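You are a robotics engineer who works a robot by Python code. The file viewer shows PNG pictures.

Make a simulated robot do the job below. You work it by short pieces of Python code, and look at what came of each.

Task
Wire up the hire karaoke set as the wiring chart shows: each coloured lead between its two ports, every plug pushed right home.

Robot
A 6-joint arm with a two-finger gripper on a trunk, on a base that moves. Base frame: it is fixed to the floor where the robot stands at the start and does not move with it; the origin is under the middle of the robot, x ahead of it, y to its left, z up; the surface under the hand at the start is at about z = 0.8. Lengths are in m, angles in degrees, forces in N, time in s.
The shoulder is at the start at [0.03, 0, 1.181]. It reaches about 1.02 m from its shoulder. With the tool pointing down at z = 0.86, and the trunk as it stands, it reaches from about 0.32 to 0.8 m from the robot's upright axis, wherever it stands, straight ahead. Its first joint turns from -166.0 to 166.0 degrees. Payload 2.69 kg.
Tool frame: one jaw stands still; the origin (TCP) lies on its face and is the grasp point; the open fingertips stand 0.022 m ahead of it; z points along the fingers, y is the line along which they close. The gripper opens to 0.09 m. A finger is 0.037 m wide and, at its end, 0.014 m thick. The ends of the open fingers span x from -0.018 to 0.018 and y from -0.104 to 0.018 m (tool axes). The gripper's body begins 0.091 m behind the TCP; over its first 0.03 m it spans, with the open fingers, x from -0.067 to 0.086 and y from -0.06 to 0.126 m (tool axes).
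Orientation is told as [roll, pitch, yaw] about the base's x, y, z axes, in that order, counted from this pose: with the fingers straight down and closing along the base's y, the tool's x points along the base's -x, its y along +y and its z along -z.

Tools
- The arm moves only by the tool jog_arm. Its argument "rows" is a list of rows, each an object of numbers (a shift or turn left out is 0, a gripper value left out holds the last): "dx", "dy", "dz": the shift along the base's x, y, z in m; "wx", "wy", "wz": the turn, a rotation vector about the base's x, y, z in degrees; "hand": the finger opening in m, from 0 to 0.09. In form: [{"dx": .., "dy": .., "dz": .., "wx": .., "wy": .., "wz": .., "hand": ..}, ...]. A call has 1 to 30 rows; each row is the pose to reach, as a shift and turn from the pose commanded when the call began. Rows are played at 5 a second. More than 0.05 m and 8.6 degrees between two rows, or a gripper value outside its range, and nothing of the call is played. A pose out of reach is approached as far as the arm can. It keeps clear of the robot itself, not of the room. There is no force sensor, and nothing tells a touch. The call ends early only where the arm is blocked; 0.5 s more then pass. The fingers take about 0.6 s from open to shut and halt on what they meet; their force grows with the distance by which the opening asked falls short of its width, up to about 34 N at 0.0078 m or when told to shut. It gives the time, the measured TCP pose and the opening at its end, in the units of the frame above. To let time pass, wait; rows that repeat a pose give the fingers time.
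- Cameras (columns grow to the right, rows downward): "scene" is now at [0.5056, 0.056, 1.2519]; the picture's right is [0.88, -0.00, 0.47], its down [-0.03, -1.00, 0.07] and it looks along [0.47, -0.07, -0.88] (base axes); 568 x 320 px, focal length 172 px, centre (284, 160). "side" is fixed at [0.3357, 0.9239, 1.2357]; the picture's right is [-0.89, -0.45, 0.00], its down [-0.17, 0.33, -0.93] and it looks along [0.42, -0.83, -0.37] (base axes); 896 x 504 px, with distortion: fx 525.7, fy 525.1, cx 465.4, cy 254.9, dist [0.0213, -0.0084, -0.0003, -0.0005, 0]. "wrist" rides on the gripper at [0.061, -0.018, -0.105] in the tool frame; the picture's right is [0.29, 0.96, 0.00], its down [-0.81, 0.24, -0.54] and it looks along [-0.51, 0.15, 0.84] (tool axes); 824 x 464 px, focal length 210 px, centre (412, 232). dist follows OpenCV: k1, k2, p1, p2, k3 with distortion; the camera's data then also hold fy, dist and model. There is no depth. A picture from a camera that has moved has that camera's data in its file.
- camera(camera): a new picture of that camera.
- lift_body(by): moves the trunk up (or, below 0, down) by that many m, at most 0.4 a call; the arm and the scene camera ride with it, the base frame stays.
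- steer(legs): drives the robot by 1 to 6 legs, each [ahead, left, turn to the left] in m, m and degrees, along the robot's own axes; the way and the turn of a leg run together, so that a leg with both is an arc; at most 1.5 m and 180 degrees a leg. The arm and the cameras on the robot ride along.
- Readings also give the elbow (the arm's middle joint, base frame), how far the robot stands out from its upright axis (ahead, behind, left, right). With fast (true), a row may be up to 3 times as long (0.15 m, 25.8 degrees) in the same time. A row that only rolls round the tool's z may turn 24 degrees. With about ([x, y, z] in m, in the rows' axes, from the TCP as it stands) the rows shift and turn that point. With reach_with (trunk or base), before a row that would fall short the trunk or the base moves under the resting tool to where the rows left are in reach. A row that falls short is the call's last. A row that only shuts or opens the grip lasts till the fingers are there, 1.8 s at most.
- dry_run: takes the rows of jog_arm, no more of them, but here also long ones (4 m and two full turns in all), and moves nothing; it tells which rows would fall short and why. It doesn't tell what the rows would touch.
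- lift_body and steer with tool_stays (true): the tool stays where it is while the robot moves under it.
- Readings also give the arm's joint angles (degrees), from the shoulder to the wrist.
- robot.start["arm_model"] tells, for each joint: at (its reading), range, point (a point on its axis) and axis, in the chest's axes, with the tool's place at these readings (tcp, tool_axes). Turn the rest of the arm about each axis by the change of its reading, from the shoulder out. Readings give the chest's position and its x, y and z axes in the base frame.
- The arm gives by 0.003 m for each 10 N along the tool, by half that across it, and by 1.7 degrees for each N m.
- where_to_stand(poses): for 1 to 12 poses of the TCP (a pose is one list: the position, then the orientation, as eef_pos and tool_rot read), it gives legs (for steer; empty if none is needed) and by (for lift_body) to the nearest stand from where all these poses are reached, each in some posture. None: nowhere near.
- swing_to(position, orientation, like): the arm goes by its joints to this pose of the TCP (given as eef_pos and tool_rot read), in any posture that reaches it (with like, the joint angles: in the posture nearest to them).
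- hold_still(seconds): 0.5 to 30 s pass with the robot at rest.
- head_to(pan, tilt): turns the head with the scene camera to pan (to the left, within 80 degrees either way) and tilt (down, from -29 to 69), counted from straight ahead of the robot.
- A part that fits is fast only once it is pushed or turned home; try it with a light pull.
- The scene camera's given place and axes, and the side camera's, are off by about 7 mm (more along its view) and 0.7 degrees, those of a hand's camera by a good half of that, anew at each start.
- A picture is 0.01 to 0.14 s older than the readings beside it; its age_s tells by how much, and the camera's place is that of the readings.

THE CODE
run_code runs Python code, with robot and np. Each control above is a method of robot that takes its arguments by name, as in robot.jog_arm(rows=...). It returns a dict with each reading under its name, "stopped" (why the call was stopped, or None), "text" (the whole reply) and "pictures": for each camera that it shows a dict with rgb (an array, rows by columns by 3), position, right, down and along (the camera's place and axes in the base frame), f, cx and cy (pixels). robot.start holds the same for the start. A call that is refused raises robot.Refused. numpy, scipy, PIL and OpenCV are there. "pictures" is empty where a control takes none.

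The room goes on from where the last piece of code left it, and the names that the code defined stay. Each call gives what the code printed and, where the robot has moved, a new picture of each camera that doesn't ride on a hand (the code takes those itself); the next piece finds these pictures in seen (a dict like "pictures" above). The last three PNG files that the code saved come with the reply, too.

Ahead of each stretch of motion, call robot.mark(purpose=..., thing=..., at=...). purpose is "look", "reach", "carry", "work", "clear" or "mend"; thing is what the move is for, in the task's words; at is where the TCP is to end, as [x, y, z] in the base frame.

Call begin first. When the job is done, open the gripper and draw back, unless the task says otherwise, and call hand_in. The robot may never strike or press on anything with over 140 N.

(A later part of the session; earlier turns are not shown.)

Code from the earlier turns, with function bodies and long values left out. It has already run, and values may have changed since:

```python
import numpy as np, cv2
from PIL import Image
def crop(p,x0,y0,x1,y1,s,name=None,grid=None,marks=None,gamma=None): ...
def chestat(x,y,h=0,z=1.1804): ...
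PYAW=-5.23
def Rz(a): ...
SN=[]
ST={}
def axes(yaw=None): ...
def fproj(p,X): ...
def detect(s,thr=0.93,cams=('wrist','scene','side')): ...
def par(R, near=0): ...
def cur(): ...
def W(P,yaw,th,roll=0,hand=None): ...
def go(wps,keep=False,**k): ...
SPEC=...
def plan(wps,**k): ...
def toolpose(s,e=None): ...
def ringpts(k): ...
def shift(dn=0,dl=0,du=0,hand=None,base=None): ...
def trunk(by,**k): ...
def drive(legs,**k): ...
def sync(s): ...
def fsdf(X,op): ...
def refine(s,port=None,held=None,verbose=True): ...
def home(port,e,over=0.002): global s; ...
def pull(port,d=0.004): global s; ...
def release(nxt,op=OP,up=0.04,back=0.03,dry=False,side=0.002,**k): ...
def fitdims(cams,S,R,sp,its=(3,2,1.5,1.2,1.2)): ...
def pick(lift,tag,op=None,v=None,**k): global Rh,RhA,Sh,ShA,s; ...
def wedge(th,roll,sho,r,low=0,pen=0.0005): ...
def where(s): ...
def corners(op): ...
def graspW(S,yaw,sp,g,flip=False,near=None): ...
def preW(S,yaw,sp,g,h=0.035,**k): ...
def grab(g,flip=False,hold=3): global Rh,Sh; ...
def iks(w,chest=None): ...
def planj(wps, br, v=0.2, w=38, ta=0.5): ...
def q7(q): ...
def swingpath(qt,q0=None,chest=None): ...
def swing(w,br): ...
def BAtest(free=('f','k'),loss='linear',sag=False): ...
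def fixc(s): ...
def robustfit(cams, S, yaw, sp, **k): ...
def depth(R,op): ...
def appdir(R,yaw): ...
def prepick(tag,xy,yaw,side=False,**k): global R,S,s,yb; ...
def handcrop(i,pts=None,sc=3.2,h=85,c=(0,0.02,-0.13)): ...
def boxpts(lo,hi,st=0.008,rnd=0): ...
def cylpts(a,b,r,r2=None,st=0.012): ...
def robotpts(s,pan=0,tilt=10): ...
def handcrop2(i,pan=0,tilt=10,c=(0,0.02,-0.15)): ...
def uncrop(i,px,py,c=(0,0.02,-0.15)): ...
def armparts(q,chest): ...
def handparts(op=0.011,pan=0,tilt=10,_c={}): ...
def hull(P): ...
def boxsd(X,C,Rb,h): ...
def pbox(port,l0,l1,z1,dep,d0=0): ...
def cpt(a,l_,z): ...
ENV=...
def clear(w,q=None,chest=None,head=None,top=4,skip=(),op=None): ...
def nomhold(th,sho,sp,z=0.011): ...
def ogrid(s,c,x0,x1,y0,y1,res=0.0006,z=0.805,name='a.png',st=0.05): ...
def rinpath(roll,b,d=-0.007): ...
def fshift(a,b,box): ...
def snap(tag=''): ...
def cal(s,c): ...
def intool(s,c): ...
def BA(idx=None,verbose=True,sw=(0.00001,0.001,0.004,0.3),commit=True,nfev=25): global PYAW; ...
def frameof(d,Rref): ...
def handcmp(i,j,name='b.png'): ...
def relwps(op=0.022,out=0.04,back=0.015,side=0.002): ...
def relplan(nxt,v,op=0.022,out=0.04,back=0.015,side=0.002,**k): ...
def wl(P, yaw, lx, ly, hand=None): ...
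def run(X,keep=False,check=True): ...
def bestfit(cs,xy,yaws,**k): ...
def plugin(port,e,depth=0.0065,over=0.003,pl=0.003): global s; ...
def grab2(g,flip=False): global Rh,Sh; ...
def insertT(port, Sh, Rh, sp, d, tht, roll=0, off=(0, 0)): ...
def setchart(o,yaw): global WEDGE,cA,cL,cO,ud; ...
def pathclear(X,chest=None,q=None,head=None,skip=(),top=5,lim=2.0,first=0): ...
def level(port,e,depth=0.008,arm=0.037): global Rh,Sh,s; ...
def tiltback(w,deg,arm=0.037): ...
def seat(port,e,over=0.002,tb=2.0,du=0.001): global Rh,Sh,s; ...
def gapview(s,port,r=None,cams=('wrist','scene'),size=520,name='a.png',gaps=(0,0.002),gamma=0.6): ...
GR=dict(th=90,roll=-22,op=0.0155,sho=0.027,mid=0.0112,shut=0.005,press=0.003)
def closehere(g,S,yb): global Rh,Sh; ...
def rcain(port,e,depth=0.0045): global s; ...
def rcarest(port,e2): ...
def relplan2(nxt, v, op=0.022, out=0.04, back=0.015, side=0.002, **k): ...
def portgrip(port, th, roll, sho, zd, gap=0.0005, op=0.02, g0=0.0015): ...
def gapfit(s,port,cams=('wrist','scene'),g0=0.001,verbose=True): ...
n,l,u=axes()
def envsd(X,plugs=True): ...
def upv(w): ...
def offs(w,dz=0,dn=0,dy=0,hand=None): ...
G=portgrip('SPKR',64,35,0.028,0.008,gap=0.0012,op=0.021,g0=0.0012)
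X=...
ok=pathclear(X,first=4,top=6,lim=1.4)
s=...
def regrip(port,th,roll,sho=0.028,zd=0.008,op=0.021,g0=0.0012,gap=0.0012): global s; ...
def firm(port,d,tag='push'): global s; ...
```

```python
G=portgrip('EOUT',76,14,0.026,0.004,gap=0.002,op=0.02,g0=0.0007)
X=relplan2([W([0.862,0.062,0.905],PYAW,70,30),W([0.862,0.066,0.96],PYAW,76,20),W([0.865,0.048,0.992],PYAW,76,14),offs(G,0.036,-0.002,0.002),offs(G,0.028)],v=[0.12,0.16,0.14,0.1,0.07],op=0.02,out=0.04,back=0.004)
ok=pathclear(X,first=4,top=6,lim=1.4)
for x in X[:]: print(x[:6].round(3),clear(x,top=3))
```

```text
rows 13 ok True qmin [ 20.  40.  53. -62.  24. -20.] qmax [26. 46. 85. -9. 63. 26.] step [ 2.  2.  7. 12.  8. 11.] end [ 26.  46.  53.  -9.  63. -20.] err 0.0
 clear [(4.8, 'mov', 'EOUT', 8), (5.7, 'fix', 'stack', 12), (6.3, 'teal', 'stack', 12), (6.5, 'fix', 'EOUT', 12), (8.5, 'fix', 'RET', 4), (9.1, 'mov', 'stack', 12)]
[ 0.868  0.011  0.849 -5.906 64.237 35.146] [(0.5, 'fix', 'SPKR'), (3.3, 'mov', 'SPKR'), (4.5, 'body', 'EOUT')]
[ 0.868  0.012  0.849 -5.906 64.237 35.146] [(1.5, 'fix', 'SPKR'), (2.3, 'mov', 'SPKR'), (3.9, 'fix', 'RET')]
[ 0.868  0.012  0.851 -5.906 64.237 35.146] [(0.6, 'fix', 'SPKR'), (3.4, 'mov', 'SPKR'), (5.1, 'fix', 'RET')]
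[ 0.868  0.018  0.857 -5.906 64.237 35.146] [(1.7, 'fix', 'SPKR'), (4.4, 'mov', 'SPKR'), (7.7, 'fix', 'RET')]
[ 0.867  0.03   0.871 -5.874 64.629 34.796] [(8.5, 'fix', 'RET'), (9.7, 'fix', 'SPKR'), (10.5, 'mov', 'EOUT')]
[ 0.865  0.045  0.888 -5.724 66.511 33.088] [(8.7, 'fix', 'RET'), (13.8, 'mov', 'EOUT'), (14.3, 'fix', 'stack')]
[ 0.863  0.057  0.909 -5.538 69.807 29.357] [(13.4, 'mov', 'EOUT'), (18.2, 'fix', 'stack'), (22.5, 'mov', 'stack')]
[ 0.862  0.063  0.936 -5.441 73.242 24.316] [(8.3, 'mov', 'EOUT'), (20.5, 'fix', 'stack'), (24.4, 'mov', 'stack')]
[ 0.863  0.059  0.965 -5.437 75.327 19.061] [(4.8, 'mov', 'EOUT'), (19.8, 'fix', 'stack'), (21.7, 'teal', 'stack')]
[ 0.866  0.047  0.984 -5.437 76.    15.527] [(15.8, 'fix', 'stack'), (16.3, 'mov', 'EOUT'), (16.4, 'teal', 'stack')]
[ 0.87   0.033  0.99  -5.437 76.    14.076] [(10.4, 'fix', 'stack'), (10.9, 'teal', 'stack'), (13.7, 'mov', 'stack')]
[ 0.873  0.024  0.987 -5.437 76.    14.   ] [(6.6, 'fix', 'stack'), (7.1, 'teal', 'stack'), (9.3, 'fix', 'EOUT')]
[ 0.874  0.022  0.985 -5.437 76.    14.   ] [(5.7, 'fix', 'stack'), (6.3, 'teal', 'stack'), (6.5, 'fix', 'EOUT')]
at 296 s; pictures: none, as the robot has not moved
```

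```python
X=relplan2([W([0.864,0.066,0.905],PYAW,70,30),W([0.864,0.073,0.962],PYAW,76,20),W([0.866,0.052,0.994],PYAW,76,14),offs(G,0.036,-0.002,0.002),offs(G,0.028)],v=[0.12,0.16,0.14,0.1,0.07],op=0.02,out=0.04,back=0.004)
ok=pathclear(X,first=4,top=6,lim=1.4)
if ok:
    robot.mark(purpose='reach',thing='purple plug in ECHO OUT',at=[float(v) for v in G[:3]])
    run(X); s=snap('EOUT regrip pre'); detect(s,0.94); refine(s); where(s)
    for p in('EOUT','RET','SPKR','RIN'): gapfit(s,p)
    Image.fromarray(np.vstack([gapview(s,p,name=None,size=380) for p in('EOUT','RET','SPKR')])).save('a.png'); Image.fromarray(s['wrist']['rgb']).save('b.png')
```

```text
rows 14 ok True qmin [ 20.  40.  53. -62.  24. -20.] qmax [26. 46. 85. -9. 63. 26.] step [ 2.  2.  7. 11.  8. 10.] end [ 26.  46.  53.  -9.  63. -20.] err 0.0
 clear [(5.7, 'fix', 'stack', 13), (6.3, 'teal', 'stack', 13), (6.5, 'fix', 'EOUT', 13), (6.6, 'fix', 'RET', 5), (7.7, 'fix', 'SPKR', 4), (9.1, 'mov', 'stack', 13)]
t 299.6 P [0.8746, 0.0249, 0.9829] err(n,l,u) mm [ 0.4  2.6 -2.3] ang err [-0.1 -0.   0.4] w 0.0205 q [ 26.  45.  56.  -9.  61. -20.] chest z 0.9786
 rings wMUSL:39/0.10 wMUSR:40/0.09 wMIC1:38/0.10 wMIC2:40/0.10 wSEND:40/0.09 wOUTL:27/0.14 wOUTR:40/0.13 wEIN:20/0.07 sEIN:40/0.14 e [-0.  -0.7 -0.1] [-0.01  0.05  0.03] dport [0. 0. 0.]
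 tool [0.8742 0.0237 0.9833] cmd None par [-5.5 76.  14.3] w 0.0205
 gap EOUT {'wrist': 0.44, 'scene': 1.0}
 gap RET {'wrist': 0.39, 'scene': 0.38}
 gap SPKR {'wrist': 0.54, 'scene': 0.74}
 gap RIN {'wrist': 0.62, 'scene': -1.26}
at 300 s; pictures: scene, side, a.png, b.png
```

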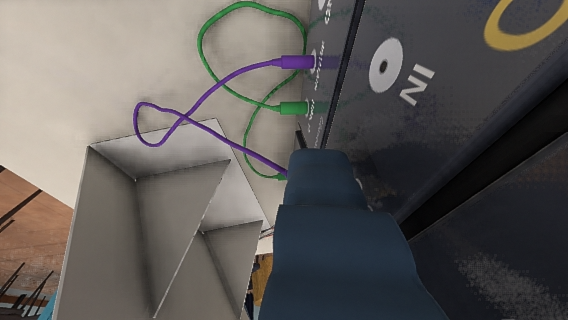

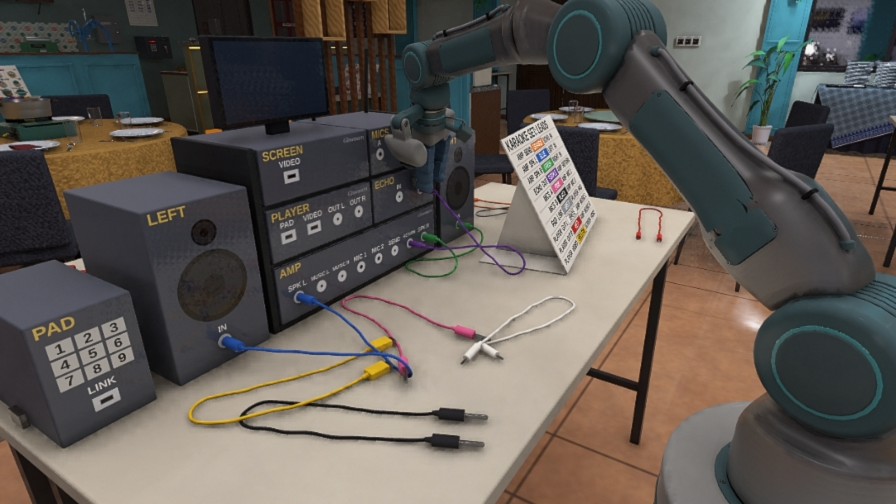

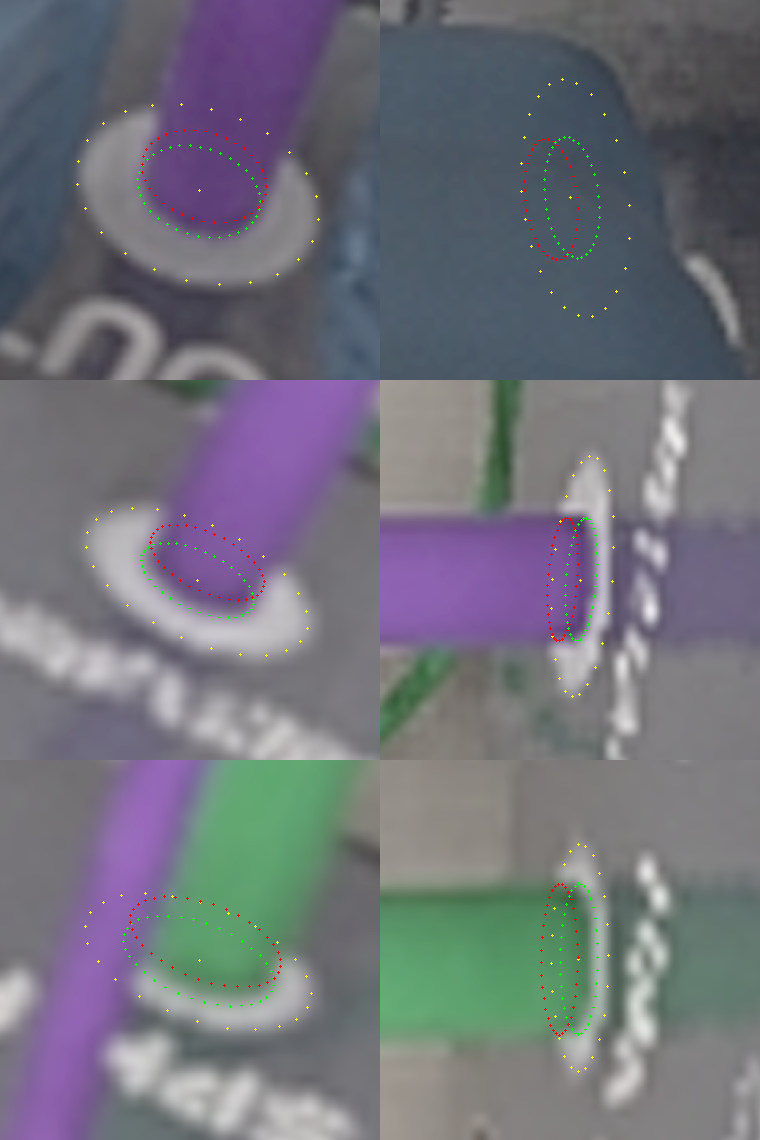

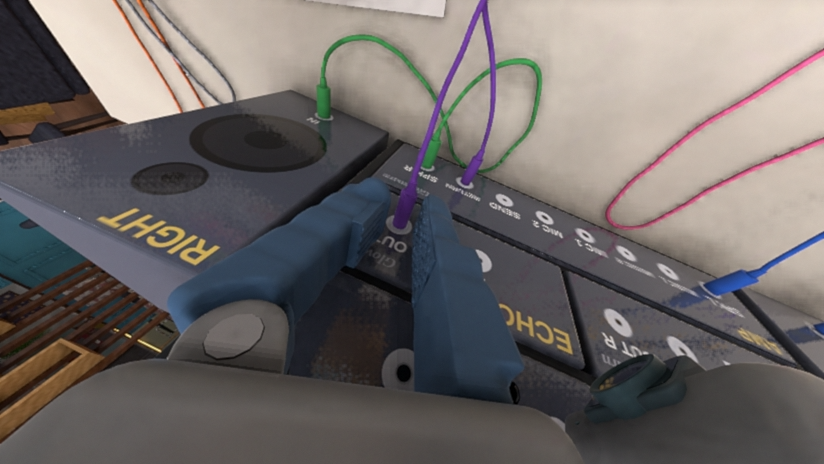

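```python
print(ENV)
for i in range(40,92):
    x=SN[i]; p=cal(x,'wrist'); uv=fproj(p,np.array([[1.0,-0.41,0.805],[0.74,-0.47,0.805]])); 
    if (uv>0).all() and (uv[:,0]<824).all() and (uv[:,1]<464).all(): print(i,x['tag'],toolpose(x)[0].round(2),uv.round(0).tolist())
```

```text
{'stack': (array([1.0406, 0.1597, 0.947 ]), array([[ 0.9955,  0.0945,  0.    ],
       [-0.0945,  0.9955, -0.    ],
       [-0.    ,  0.    ,  1.    ]]), array([0.125, 0.215, 0.147])), 'spkR': (array([ 0.9712, -0.1508,  0.923 ]), array([[ 0.9955,  0.0945,  0.    ],
       [-0.0945,  0.9955, -0.    ],
       [-0.    ,  0.    ,  1.    ]]), array([0.085, 0.075, 0.123])), 'spkL': (array([1.0304, 0.4766, 0.923 ]), array([[ 0.9955,  0.0945,  0.    ],
       [-0.0945,  0.9955, -0.    ],
       [-0.    ,  0.    ,  1.    ]]), array([0.085, 0.075, 0.123])), 'pad': (array([1.0206, 0.6384, 0.885 ]), array([[ 0.9955,  0.0945,  0.    ],
       [-0.0945,  0.9955, -0.    ],
       [-0.    ,  0.    ,  1.    ]]), array([0.06 , 0.06 , 0.085])), 'board': (array([ 0.68  , -0.2429,  0.93  ]), array([[ 0.8636, -0.0958,  0.4949],
       [ 0.0832,  0.9954,  0.0477],
       [-0.4972,  0.    ,  0.8676]]), array([0.004 , 0.209 , 0.1528])), 'plate': (array([ 0.7004, -0.2409,  0.802 ]), array([[ 0.9954, -0.0958,  0.    ],
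       [ 0.0958,  0.9954,  0.    ],
       [ 0.    ,  0.    ,  1.    ]]), array([0.095, 0.207, 0.002])), 'table': (array([0.755, 0.03 , 0.78 ]), array([[ 0.9956,  0.0942,  0.    ],
       [-0.0942,  0.9956, -0.    ],
       [-0.    ,  0.    ,  1.    ]]), array([0.33, 0.7 , 0.02])), 'mon': (array([1.0261, 0.2713, 1.1992]), array([[ 0.9955,  0.0945,  0.    ],
       [-0.0945,  0.9955, -0.    ],
       [-0.    ,  0.    ,  1.    ]]), array([0.05, 0.16, 0.1 ]))}
41 h2 c [ 0.73 -0.32  1.16] [[265.0, 164.0], [348.0, 54.0]]
42 green pre [ 0.87 -0.39  0.87] [[165.0, 112.0], [584.0, 114.0]]
43 green lifted [ 0.87 -0.38  0.93] [[237.0, 68.0], [562.0, 74.0]]
64 green done [0.8  0.13 0.95] [[259.0, 235.0], [161.0, 134.0]]
77 purple2 above [0.71 0.12 0.86] [[237.0, 392.0], [106.0, 316.0]]
78 purple2 dragged [0.66 0.1  0.86] [[222.0, 388.0], [85.0, 310.0]]
79 purple2 pre [0.63 0.17 0.86] [[654.0, 240.0], [562.0, 309.0]]
80 purple2 closed [0.64 0.16 0.82] [[670.0, 248.0], [572.0, 321.0]]
at 300 s; pictures: none, as the robot has not moved
```

```python
ogrid(SN[44],'wrist',0.62,1.1,-0.66,-0.2,res=0.0006,name='a.png') if False else None
for i in (44,45,46): print(i,toolpose(SN[i])[0].round(2),par(toolpose(SN[i])[1]).round(0))
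a=ogrid(SN[41],'wrist',0.62,1.1,-0.66,-0.2,res=0.0007,name=None); b=ogrid(SN[45],'scene',0.62,1.1,-0.66,-0.2,res=0.0007,name=None); c=ogrid(SN[45],'wrist',0.62,1.1,-0.66,-0.2,res=0.0007,name=None)
Image.fromarray(np.hstack([a,c])).save('a.png'); Image.fromarray(SN[43]['wrist']['rgb']).save('b.png'); Image.fromarray(SN[42]['wrist']['rgb']).save('c.png')
```

```text
44 [ 0.83 -0.41  1.4 ] [70. 58. -0.]
45 [ 0.83 -0.41  1.4 ] [70. 58. -0.]
46 [0.84 0.14 1.4 ] [70. 58. -0.]
at 300 s; pictures: a.png, b.png, c.png
```

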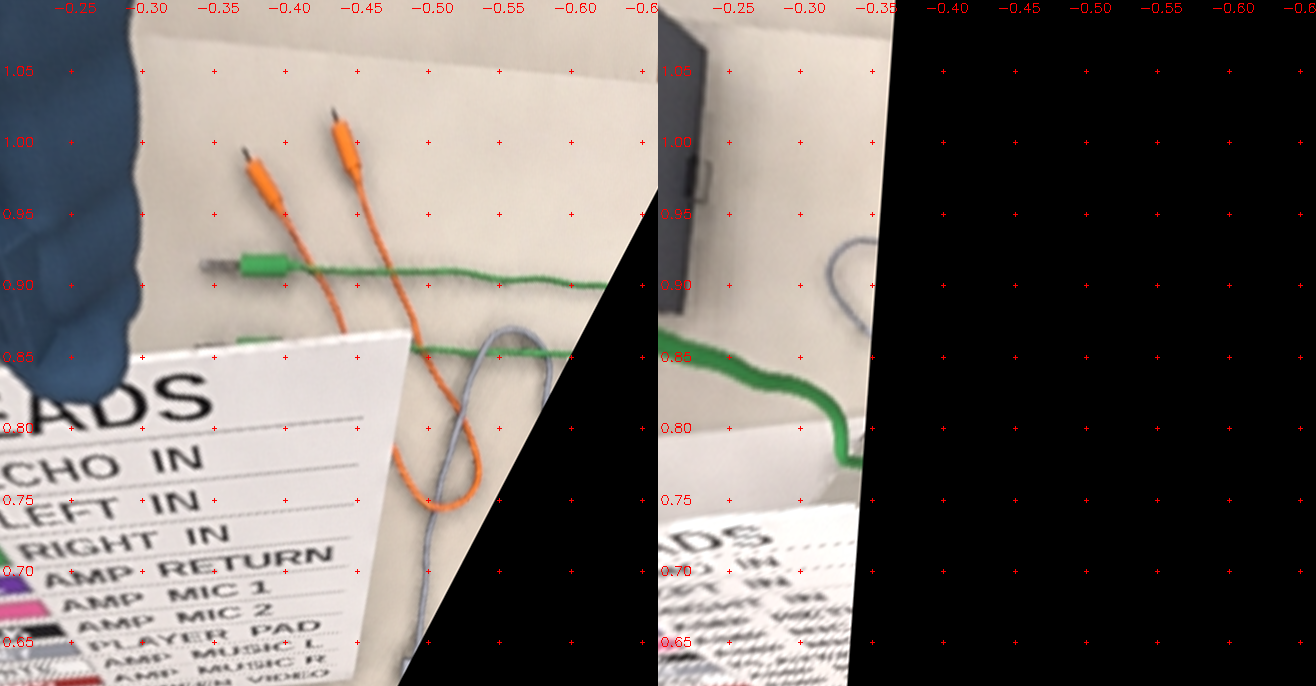

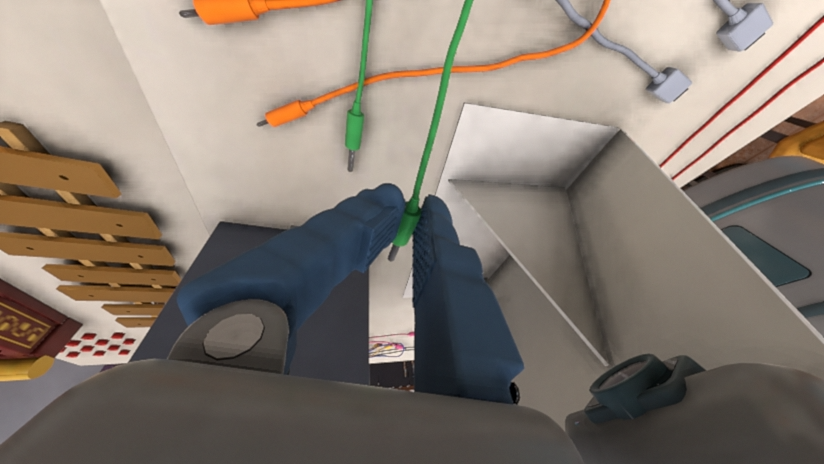

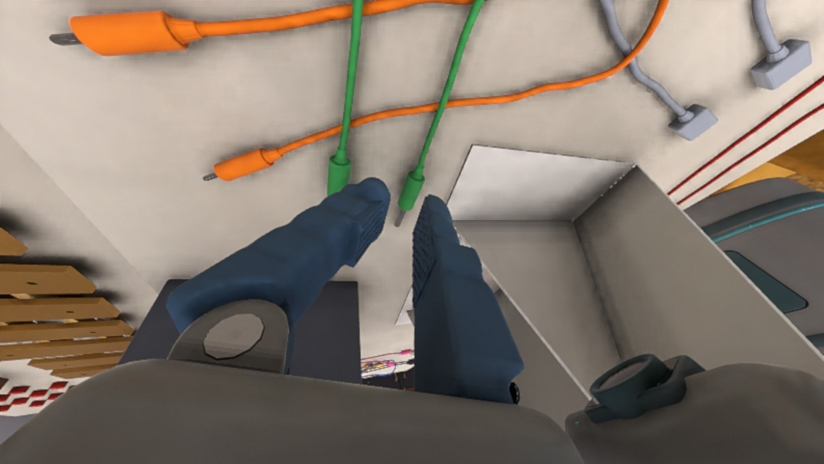

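```python
sp=SPEC['rca']
a=ogrid(SN[64],'wrist',0.62,1.1,-0.66,-0.2,res=0.0007,name=None); b=ogrid(SN[-1],'wrist',0.62,1.1,-0.66,-0.2,res=0.0007,name=None); c=ogrid(SN[-1],'side',0.62,1.1,-0.66,-0.2,res=0.0007,name=None)
Image.fromarray(np.hstack([a,c])).save('a.png')
for nm,S_,yw in(('o1',[1.0,-0.385,0.8056],15),('o2',[1.012,-0.44,0.8056],12)):
    A,G,R_=graspW(np.array(S_),yw,sp,GR,near=0)
    for by in (-0.1,-0.2,-0.3,-0.4,-0.5):
        out=[]
        for cz in (1.05,1.1,1.15,1.2):
            ch=chestat(0.19,by,0,cz); qs=[z for z in iks(G,ch) if z[4]>0]
            out.append((cz,None if not qs else (clear(G,qs[0],ch,top=1,skip=('table',))[0],int(qs[0][2]))))
        print(nm,by,out)
print(ST['r']['text'])
```

```text
o1 -0.1 [(1.05, None), (1.1, None), (1.15, None), (1.2, None)]
o1 -0.2 [(1.05, None), (1.1, None), (1.15, None), (1.2, None)]
o1 -0.3 [(1.05, None), (1.1, None), (1.15, None), (1.2, None)]
o1 -0.4 [(1.05, ((-2.8, 'fore', 'board'), 17)), (1.1, None), (1.15, None), (1.2, None)]
o1 -0.5 [(1.05, ((3.1, 'fore', 'board'), 23)), (1.1, ((6.1, 'fore', 'board'), 19)), (1.15, None), (1.2, None)]
o2 -0.1 [(1.05, None), (1.1, None), (1.15, None), (1.2, None)]
o2 -0.2 [(1.05, None), (1.1, None), (1.15, None), (1.2, None)]
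o2 -0.3 [(1.05, None), (1.1, None), (1.15, None), (1.2, None)]
o2 -0.4 [(1.05, None), (1.1, None), (1.15, None), (1.2, None)]
o2 -0.5 [(1.05, None), (1.1, None), (1.15, None), (1.2, None)]
clock: 299.6
eef_pos: [0.8746, 0.0249, 0.9829]
tool_rot: [-14.8, -13.6, -2.0]
width: 0.0205
joint angles: [26.0, 44.7, 0.0, 55.8, -9.0, 61.2, -19.7]
elbow: [0.4799, 0.2553, 1.2416]
joints allow a turn about the tool's z of: [190.0, -150.0]
trunk travel left (down, up): [-0.048, 0.492]
robot x, y, heading: [0.1712, 0.3956, -0.8]
stands out: [0.733, 0.27, 0.27, 0.407]
chest position: [0.1742, 0.3936, 0.9786]
chest axes: [[0.9999, -0.0094, -0.0036], [0.0094, 1.0, 0.0016], [0.0036, -0.0016, 1.0]]
head pan, tilt: [5.9, 30.0]
at 300 s; pictures: a.png
```

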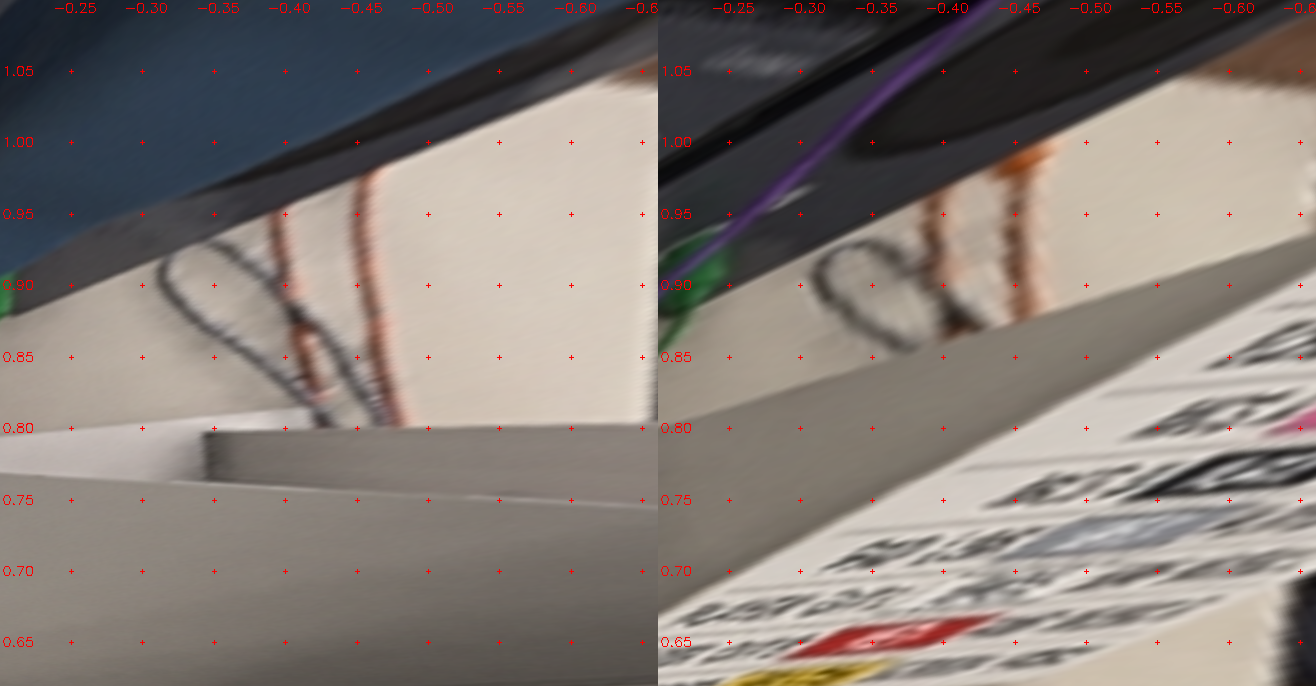

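```python
for nm,S_,yw in(('o1',[0.995,-0.385,0.8056],15),('o2',[1.012,-0.44,0.8056],12)):
    A,G,R_=graspW(np.array(S_),yw,sp,GR,near=0)
    for bx in (0.17,0.2):
      for by in (-0.5,-0.55,-0.6,-0.65,-0.7,-0.8):
        out=[]
        for cz in (0.94,0.98,1.03,1.08):
            ch=chestat(bx,by,0,cz); qs=[z for z in iks(G,ch) if z[4]>0]
            out.append((cz,None if not qs else (clear(G,qs[0],ch,top=1,skip=('table',))[0][::2],int(qs[0][2]))))
        print(nm,bx,by,out)
Image.fromarray(SN[41]['wrist']['rgb']).save('a.png'); Image.fromarray(SN[44]['scene']['rgb']).resize((1136,640)).save('b.png'); Image.fromarray(SN[44]['side']['rgb']).save('c.png')
```

```text
o1 0.17 -0.5 [(0.94, None), (0.98, None), (1.03, None), (1.08, None)]
o1 0.17 -0.55 [(0.94, None), (0.98, None), (1.03, None), (1.08, None)]
o1 0.17 -0.6 [(0.94, None), (0.98, None), (1.03, None), (1.08, None)]
o1 0.17 -0.65 [(0.94, None), (0.98, None), (1.03, None), (1.08, None)]
o1 0.17 -0.7 [(0.94, None), (0.98, None), (1.03, None), (1.08, None)]
o1 0.17 -0.8 [(0.94, None), (0.98, None), (1.03, None), (1.08, None)]
o1 0.2 -0.5 [(0.94, ((0.3, 'board'), 32)), (0.98, ((3.7, 'board'), 35)), (1.03, ((8.4, 'board'), 37)), (1.08, ((11.5, 'board'), 36))]
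o1 0.2 -0.55 [(0.94, ((6.5, 'board'), 30)), (0.98, ((6.4, 'board'), 33)), (1.03, ((11.7, 'board'), 35)), (1.08, ((18.9, 'board'), 34))]
o1 0.2 -0.6 [(0.94, ((20.1, 'board'), 23)), (0.98, ((19.2, 'board'), 27)), (1.03, ((21.3, 'board'), 29)), (1.08, ((24.6, 'board'), 28))]
o1 0.2 -0.65 [(0.94, None), (0.98, None), (1.03, ((32.8, 'board'), 15)), (1.08, ((32.8, 'board'), 11))]
o1 0.2 -0.7 [(0.94, None), (0.98, None), (1.03, None), (1.08, None)]
o1 0.2 -0.8 [(0.94, None), (0.98, None), (1.03, None), (1.08, None)]
o2 0.17 -0.5 [(0.94, None), (0.98, None), (1.03, None), (1.08, None)]
o2 0.17 -0.55 [(0.94, None), (0.98, None), (1.03, None), (1.08, None)]
o2 0.17 -0.6 [(0.94, None), (0.98, None), (1.03, None), (1.08, None)]
o2 0.17 -0.65 [(0.94, None), (0.98, None), (1.03, None), (1.08, None)]
o2 0.17 -0.7 [(0.94, None), (0.98, None), (1.03, None), (1.08, None)]
o2 0.17 -0.8 [(0.94, None), (0.98, None), (1.03, None), (1.08, None)]
o2 0.2 -0.5 [(0.94, ((25.4, 'board'), 17)), (0.98, ((28.9, 'board'), 24)), (1.03, ((29.5, 'board'), 26)), (1.08, ((32.9, 'board'), 25))]
o2 0.2 -0.55 [(0.94, ((41.6, 'board'), 18)), (0.98, ((43.8, 'board'), 25)), (1.03, ((44.6, 'board'), 27)), (1.08, ((47.2, 'board'), 26))]
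o2 0.2 -0.6 [(0.94, None), (0.98, ((58.6, 'board'), 20)), (1.03, ((59.2, 'board'), 24)), (1.08, ((60.2, 'board'), 22))]
o2 0.2 -0.65 [(0.94, None), (0.98, None), (1.03, None), (1.08, None)]
o2 0.2 -0.7 [(0.94, None), (0.98, None), (1.03, None), (1.08, None)]
o2 0.2 -0.8 [(0.94, None), (0.98, None), (1.03, None), (1.08, None)]
at 300 s; pictures: a.png, b.png, c.png
```

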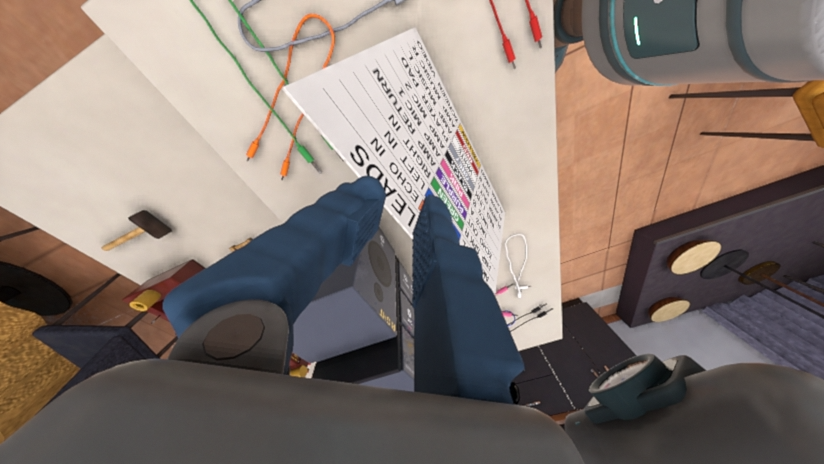

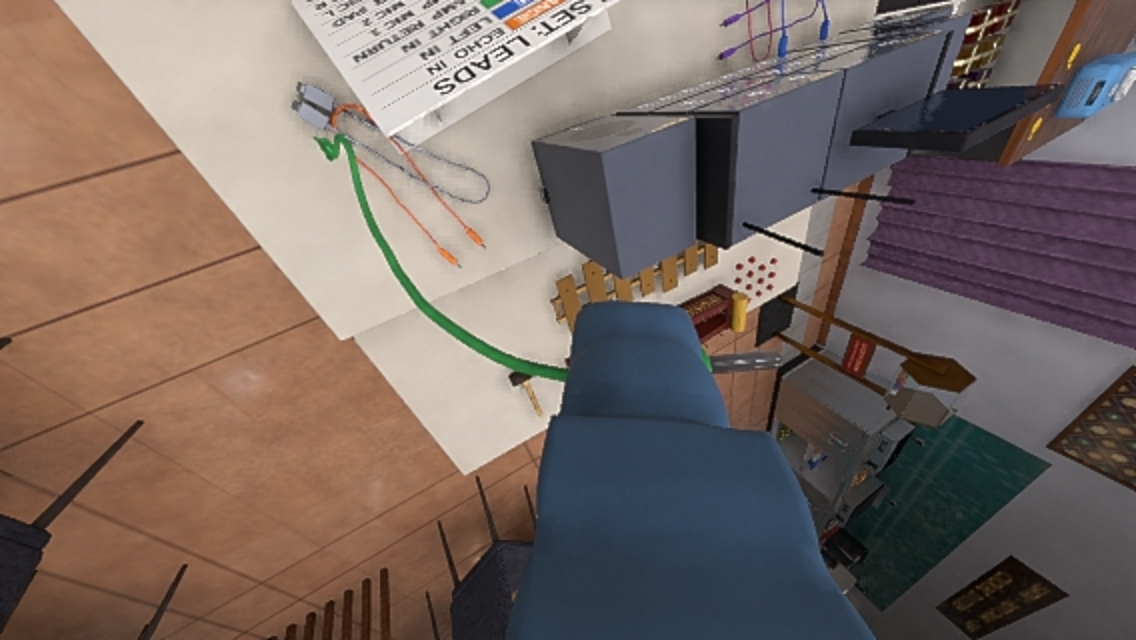

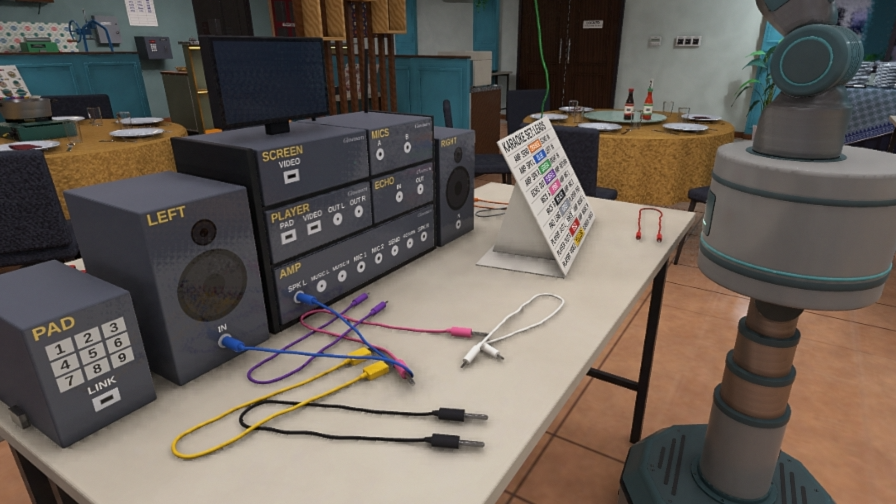

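```python
ogrid(SN[44],'scene',-0.2,1.4,-1.9,-0.3,res=0.002,z=0.0,name='a.png',st=0.1)
ogrid(SN[44],'scene',0.62,1.1,-0.66,-0.2,res=0.0006,name='b.png')
for nm,S_,yw in(('o1',[0.995,-0.385,0.8056],15),('o2',[1.012,-0.44,0.8056],12)):
    for th in (84,80,76):
      A,G,R_=graspW(np.array(S_),yw,sp,dict(GR,th=th),near=0)
      for bx,by in ((0.185,-0.40),(0.195,-0.38)):
        out=[]
        for cz in (1.08,1.13,1.18,1.23,1.28):
            ch=chestat(bx,by,0,cz); qs=[z for z in iks(G,ch) if z[4]>0]
            out.append((cz,None if not qs else (clear(G,qs[0],ch,top=1,skip=('table',))[0][::2],int(qs[0][2]))))
        print(nm,th,bx,by,out)
```

```text
o1 84 0.185 -0.4 [(1.08, ((6.5, 'board'), 39)), (1.13, ((10.4, 'board'), 36)), (1.18, ((12.1, 'board'), 30)), (1.23, ((5.9, 'board'), 15)), (1.28, None)]
o1 84 0.195 -0.38 [(1.08, ((8.7, 'board'), 43)), (1.13, ((16.4, 'board'), 41)), (1.18, ((20.3, 'board'), 36)), (1.23, ((17.1, 'board'), 27)), (1.28, None)]
o1 80 0.185 -0.4 [(1.08, ((13.9, 'board'), 47)), (1.13, ((20.6, 'board'), 45)), (1.18, ((25.2, 'board'), 41)), (1.23, ((25.0, 'board'), 34)), (1.28, ((12.0, 'board'), 17))]
o1 80 0.195 -0.38 [(1.08, ((16.1, 'board'), 50)), (1.13, ((24.7, 'board'), 48)), (1.18, ((30.4, 'board'), 45)), (1.23, ((31.7, 'board'), 38)), (1.28, ((25.1, 'board'), 27))]
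o1 76 0.185 -0.4 [(1.08, ((18.3, 'board'), 54)), (1.13, ((24.7, 'board'), 52)), (1.18, ((29.7, 'board'), 48)), (1.23, ((31.7, 'board'), 43)), (1.28, ((28.7, 'board'), 33))]
o1 76 0.195 -0.38 [(1.08, ((19.1, 'board'), 57)), (1.13, ((27.0, 'board'), 55)), (1.18, ((32.8, 'board'), 51)), (1.23, ((35.7, 'board'), 46)), (1.28, ((34.2, 'board'), 38))]
o2 84 0.185 -0.4 [(1.08, ((13.0, 'board'), 22)), (1.13, ((9.7, 'board'), 11)), (1.18, None), (1.23, None), (1.28, None)]
o2 84 0.195 -0.38 [(1.08, ((12.7, 'board'), 29)), (1.13, ((15.4, 'board'), 25)), (1.18, None), (1.23, None), (1.28, None)]
o2 80 0.185 -0.4 [(1.08, ((24.1, 'board'), 36)), (1.13, ((29.3, 'board'), 33)), (1.18, ((29.5, 'board'), 26)), (1.23, None), (1.28, None)]
o2 80 0.195 -0.38 [(1.08, ((25.4, 'board'), 40)), (1.13, ((31.1, 'board'), 37)), (1.18, ((32.9, 'board'), 32)), (1.23, ((25.7, 'board'), 19)), (1.28, None)]
o2 76 0.185 -0.4 [(1.08, ((34.0, 'board'), 45)), (1.13, ((40.4, 'board'), 43)), (1.18, ((43.4, 'board'), 38)), (1.23, ((42.2, 'board'), 30)), (1.28, None)]
o2 76 0.195 -0.38 [(1.08, ((34.8, 'board'), 48)), (1.13, ((40.0, 'board'), 46)), (1.18, ((43.5, 'board'), 41)), (1.23, ((43.5, 'board'), 34)), (1.28, ((33.9, 'board'), 19))]
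at 300 s; pictures: a.png, b.png
```

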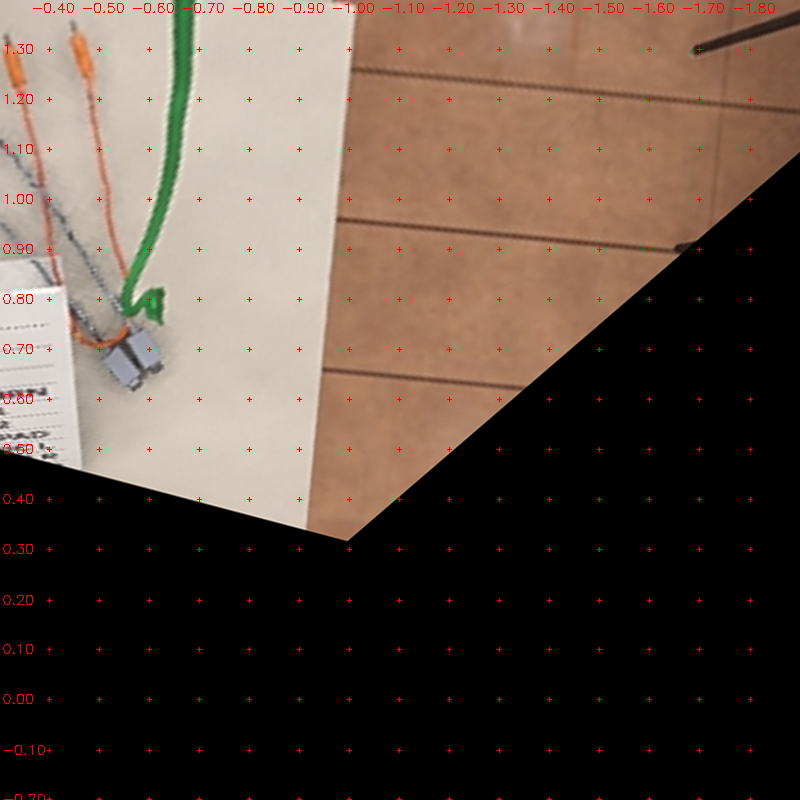

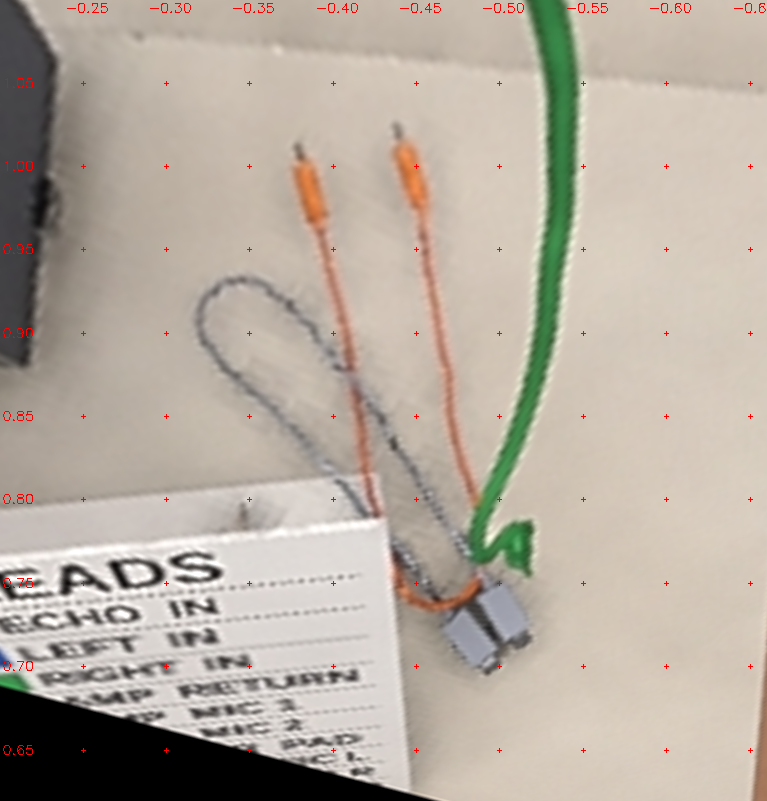

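```python
sync(s); c=cur()[0]
X=plan([offs(c,0.015,-0.012),W([0.82,0.17,1.015],0,84,0,0.0155)],v=[0.12,0.22])
ok=pathclear(X,first=1)
e_=X[-1].copy(); e_[2]+=0.19
for by in np.linspace(0.396,-0.38,9):
    ch=chestat(0.174+0.024*(0.396-by)/0.776,by,0,1.169); w=e_.copy(); w[1]+=by-0.396; w[0]+=0.024*(0.396-by)/0.776; q=[z for z in iks(w,ch) if z[4]>0][0]; print(round(by,2),clear(w,q,ch,top=2))
if ok:
    robot.mark(purpose='reach',thing='orange lead',at=[0.98,-0.45,0.823])
    ST['cmd']=None; run(X); trunk(0.19)
    x,y,h=ST['r']['robot x, y, heading']; d=Rz(-h)[:2,:2]@np.array([0.193-x,-0.38-y]); print(d)
    drive([[float(d[0]),float(d[1]),0.0]])
    s=snap('orange far'); detect(s,0.94); where(s)
    a=ogrid(s,'wrist',0.62,1.1,-0.66,-0.2,res=0.0007,name=None); b=ogrid(s,'scene',0.62,1.1,-0.66,-0.2,res=0.0007,name=None); Image.fromarray(np.hstack([a,b])).save('a.png'); Image.fromarray(s['wrist']['rgb']).save('b.png')
```

```text
rows 7 ok True qmin [ 20.  34.  55.  -9.  61. -21.] qmax [ 26.  45.  68.   2.  72. -20.] step [2. 3. 3. 3. 3. 0.] end [ 20.  34.  68.   2.  72. -21.] err 0.0
 clear [(16.2, 'teal', 'stack', 1), (16.8, 'fix', 'stack', 1), (19.7, 'mov', 'stack', 1), (22.9, 'mov', 'EOUT', 1), (23.3, 'fix', 'EOUT', 1)]
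0.4 [(108.1, 'teal', 'mon'), (119.5, 'fix', 'stack')]
0.3 [(105.2, 'teal', 'mon'), (112.1, 'fix', 'stack')]
0.2 [(105.6, 'fix', 'stack'), (113.1, 'mov', 'stack')]
0.1 [(121.7, 'fix', 'stack'), (126.9, 'cam', 'wedge')]
0.01 [(124.7, 'cam', 'wedge'), (135.0, 'fix', 'board')]
-0.09 [(125.9, 'cam', 'wedge'), (132.0, 'fix', 'board')]
-0.19 [(128.0, 'cam', 'wedge'), (129.3, 'fix', 'board')]
-0.28 [(139.1, 'fix', 'board'), (139.2, 'fix', 'wedge')]
-0.38 [(152.0, 'head', 'wedge'), (192.9, 'fore', 'wedge')]
t 301.5 P [0.8202, 0.1685, 1.015] err(n,l,u) mm [ 0.3 -1.5  0. ] ang err [-0.3 -0.   0.2] w 0.0151 q [ 20.  33.  69.   2.  72. -21.] chest z 0.9786
t 304.4 P [0.8205, 0.169, 1.2052] rot [-0.1, -6.0, -0.3] w 0.0151 q [20.5, 33.3, 0.0, 69.0, 2.3, 71.8, -21.4] base [0.1712, 0.3956, -0.8] chest z 1.1684 stopped None
[ 0.0326 -0.7752]
t 308.7 P [0.8398, -0.6173, 1.2063] rot [-0.1, -6.0, -0.6] w 0.0151 q [20.4, 33.2, 0.0, 69.0, 2.3, 71.9, -21.3] base [0.1895, -0.3894, -1.1] chest z 1.1693 stopped None
 tool [ 0.8395 -0.617   1.2067] cmd None par [-0.7 83.9  0. ] w 0.0151
at 309 s; pictures: scene, side, a.png, b.png
```

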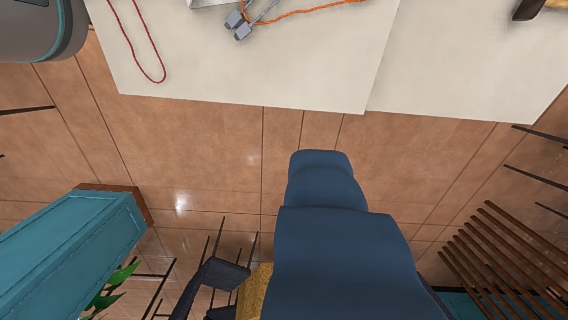

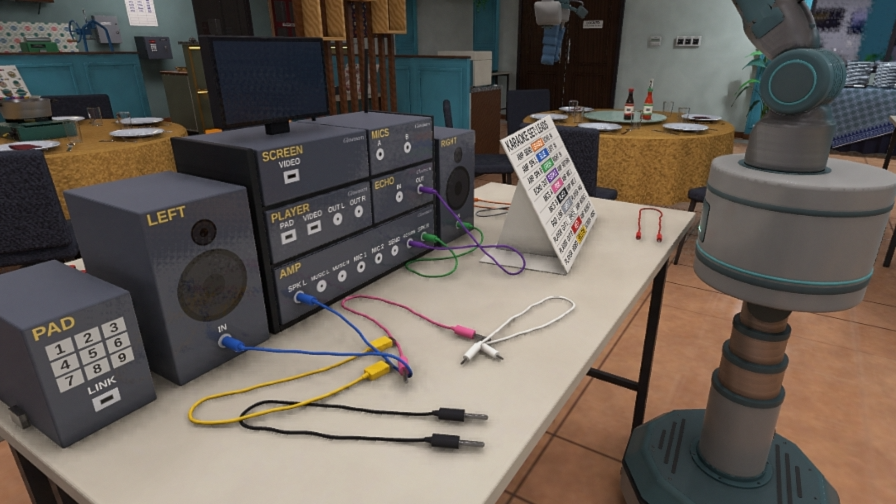

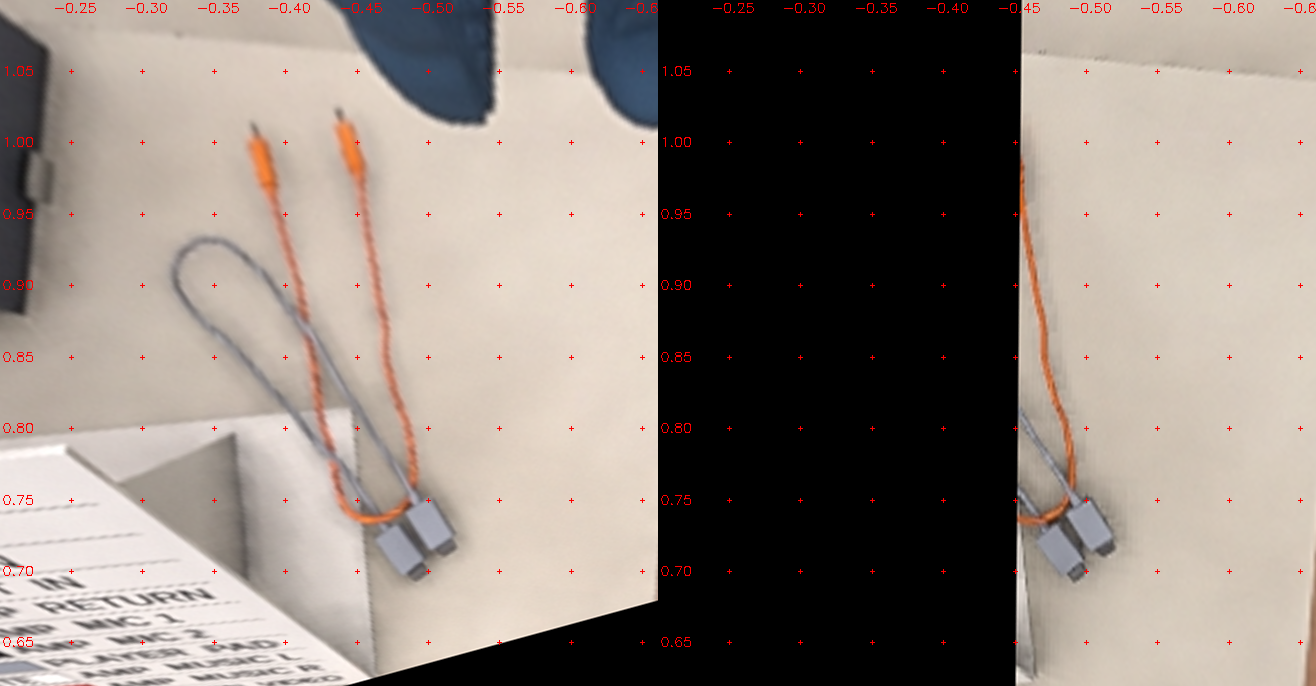

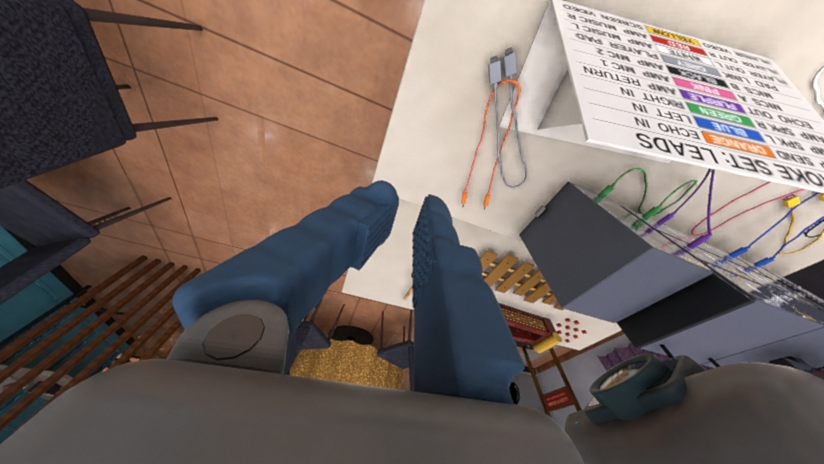

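```python
def drawenv(p,keys=('board','plate')):
    im=p['rgb'].copy()
    for k in keys:
        c,R_,h=ENV[k]
        for sx in(-1,1):
            for sy in(-1,1):
                for sz in(-1,1):
                    X=c+R_@(h*[sx,sy,sz]); 
                    if (X-p['position'])@p['R'][:,2]>0.02: q=fproj(p,X[None])[0]; cv2.circle(im,(int(round(q[0])),int(round(q[1]))),1,(255,0,0) if k=='board' else (0,0,255),-1)
    return im
p=cal(s,'wrist'); crop(drawenv(p),440,0,824,230,3,name='a.png')
crop(drawenv(cal(s,'side')),440,90,720,300,4,name='b.png')
Image.fromarray(np.hstack([crop(s['wrist'],455,40,540,220,5,gamma=1.2),crop(s['scene'],200,0,320,60,6,gamma=1.2).transpose(1,0,2)[::-1].copy()[:720].repeat(1,0) if False else cv2.resize(crop(s['scene'],200,0,320,90,8,gamma=1.2),(1000,900))])).save('c.png')
```

```text
at 309 s; pictures: a.png, b.png, c.png
```

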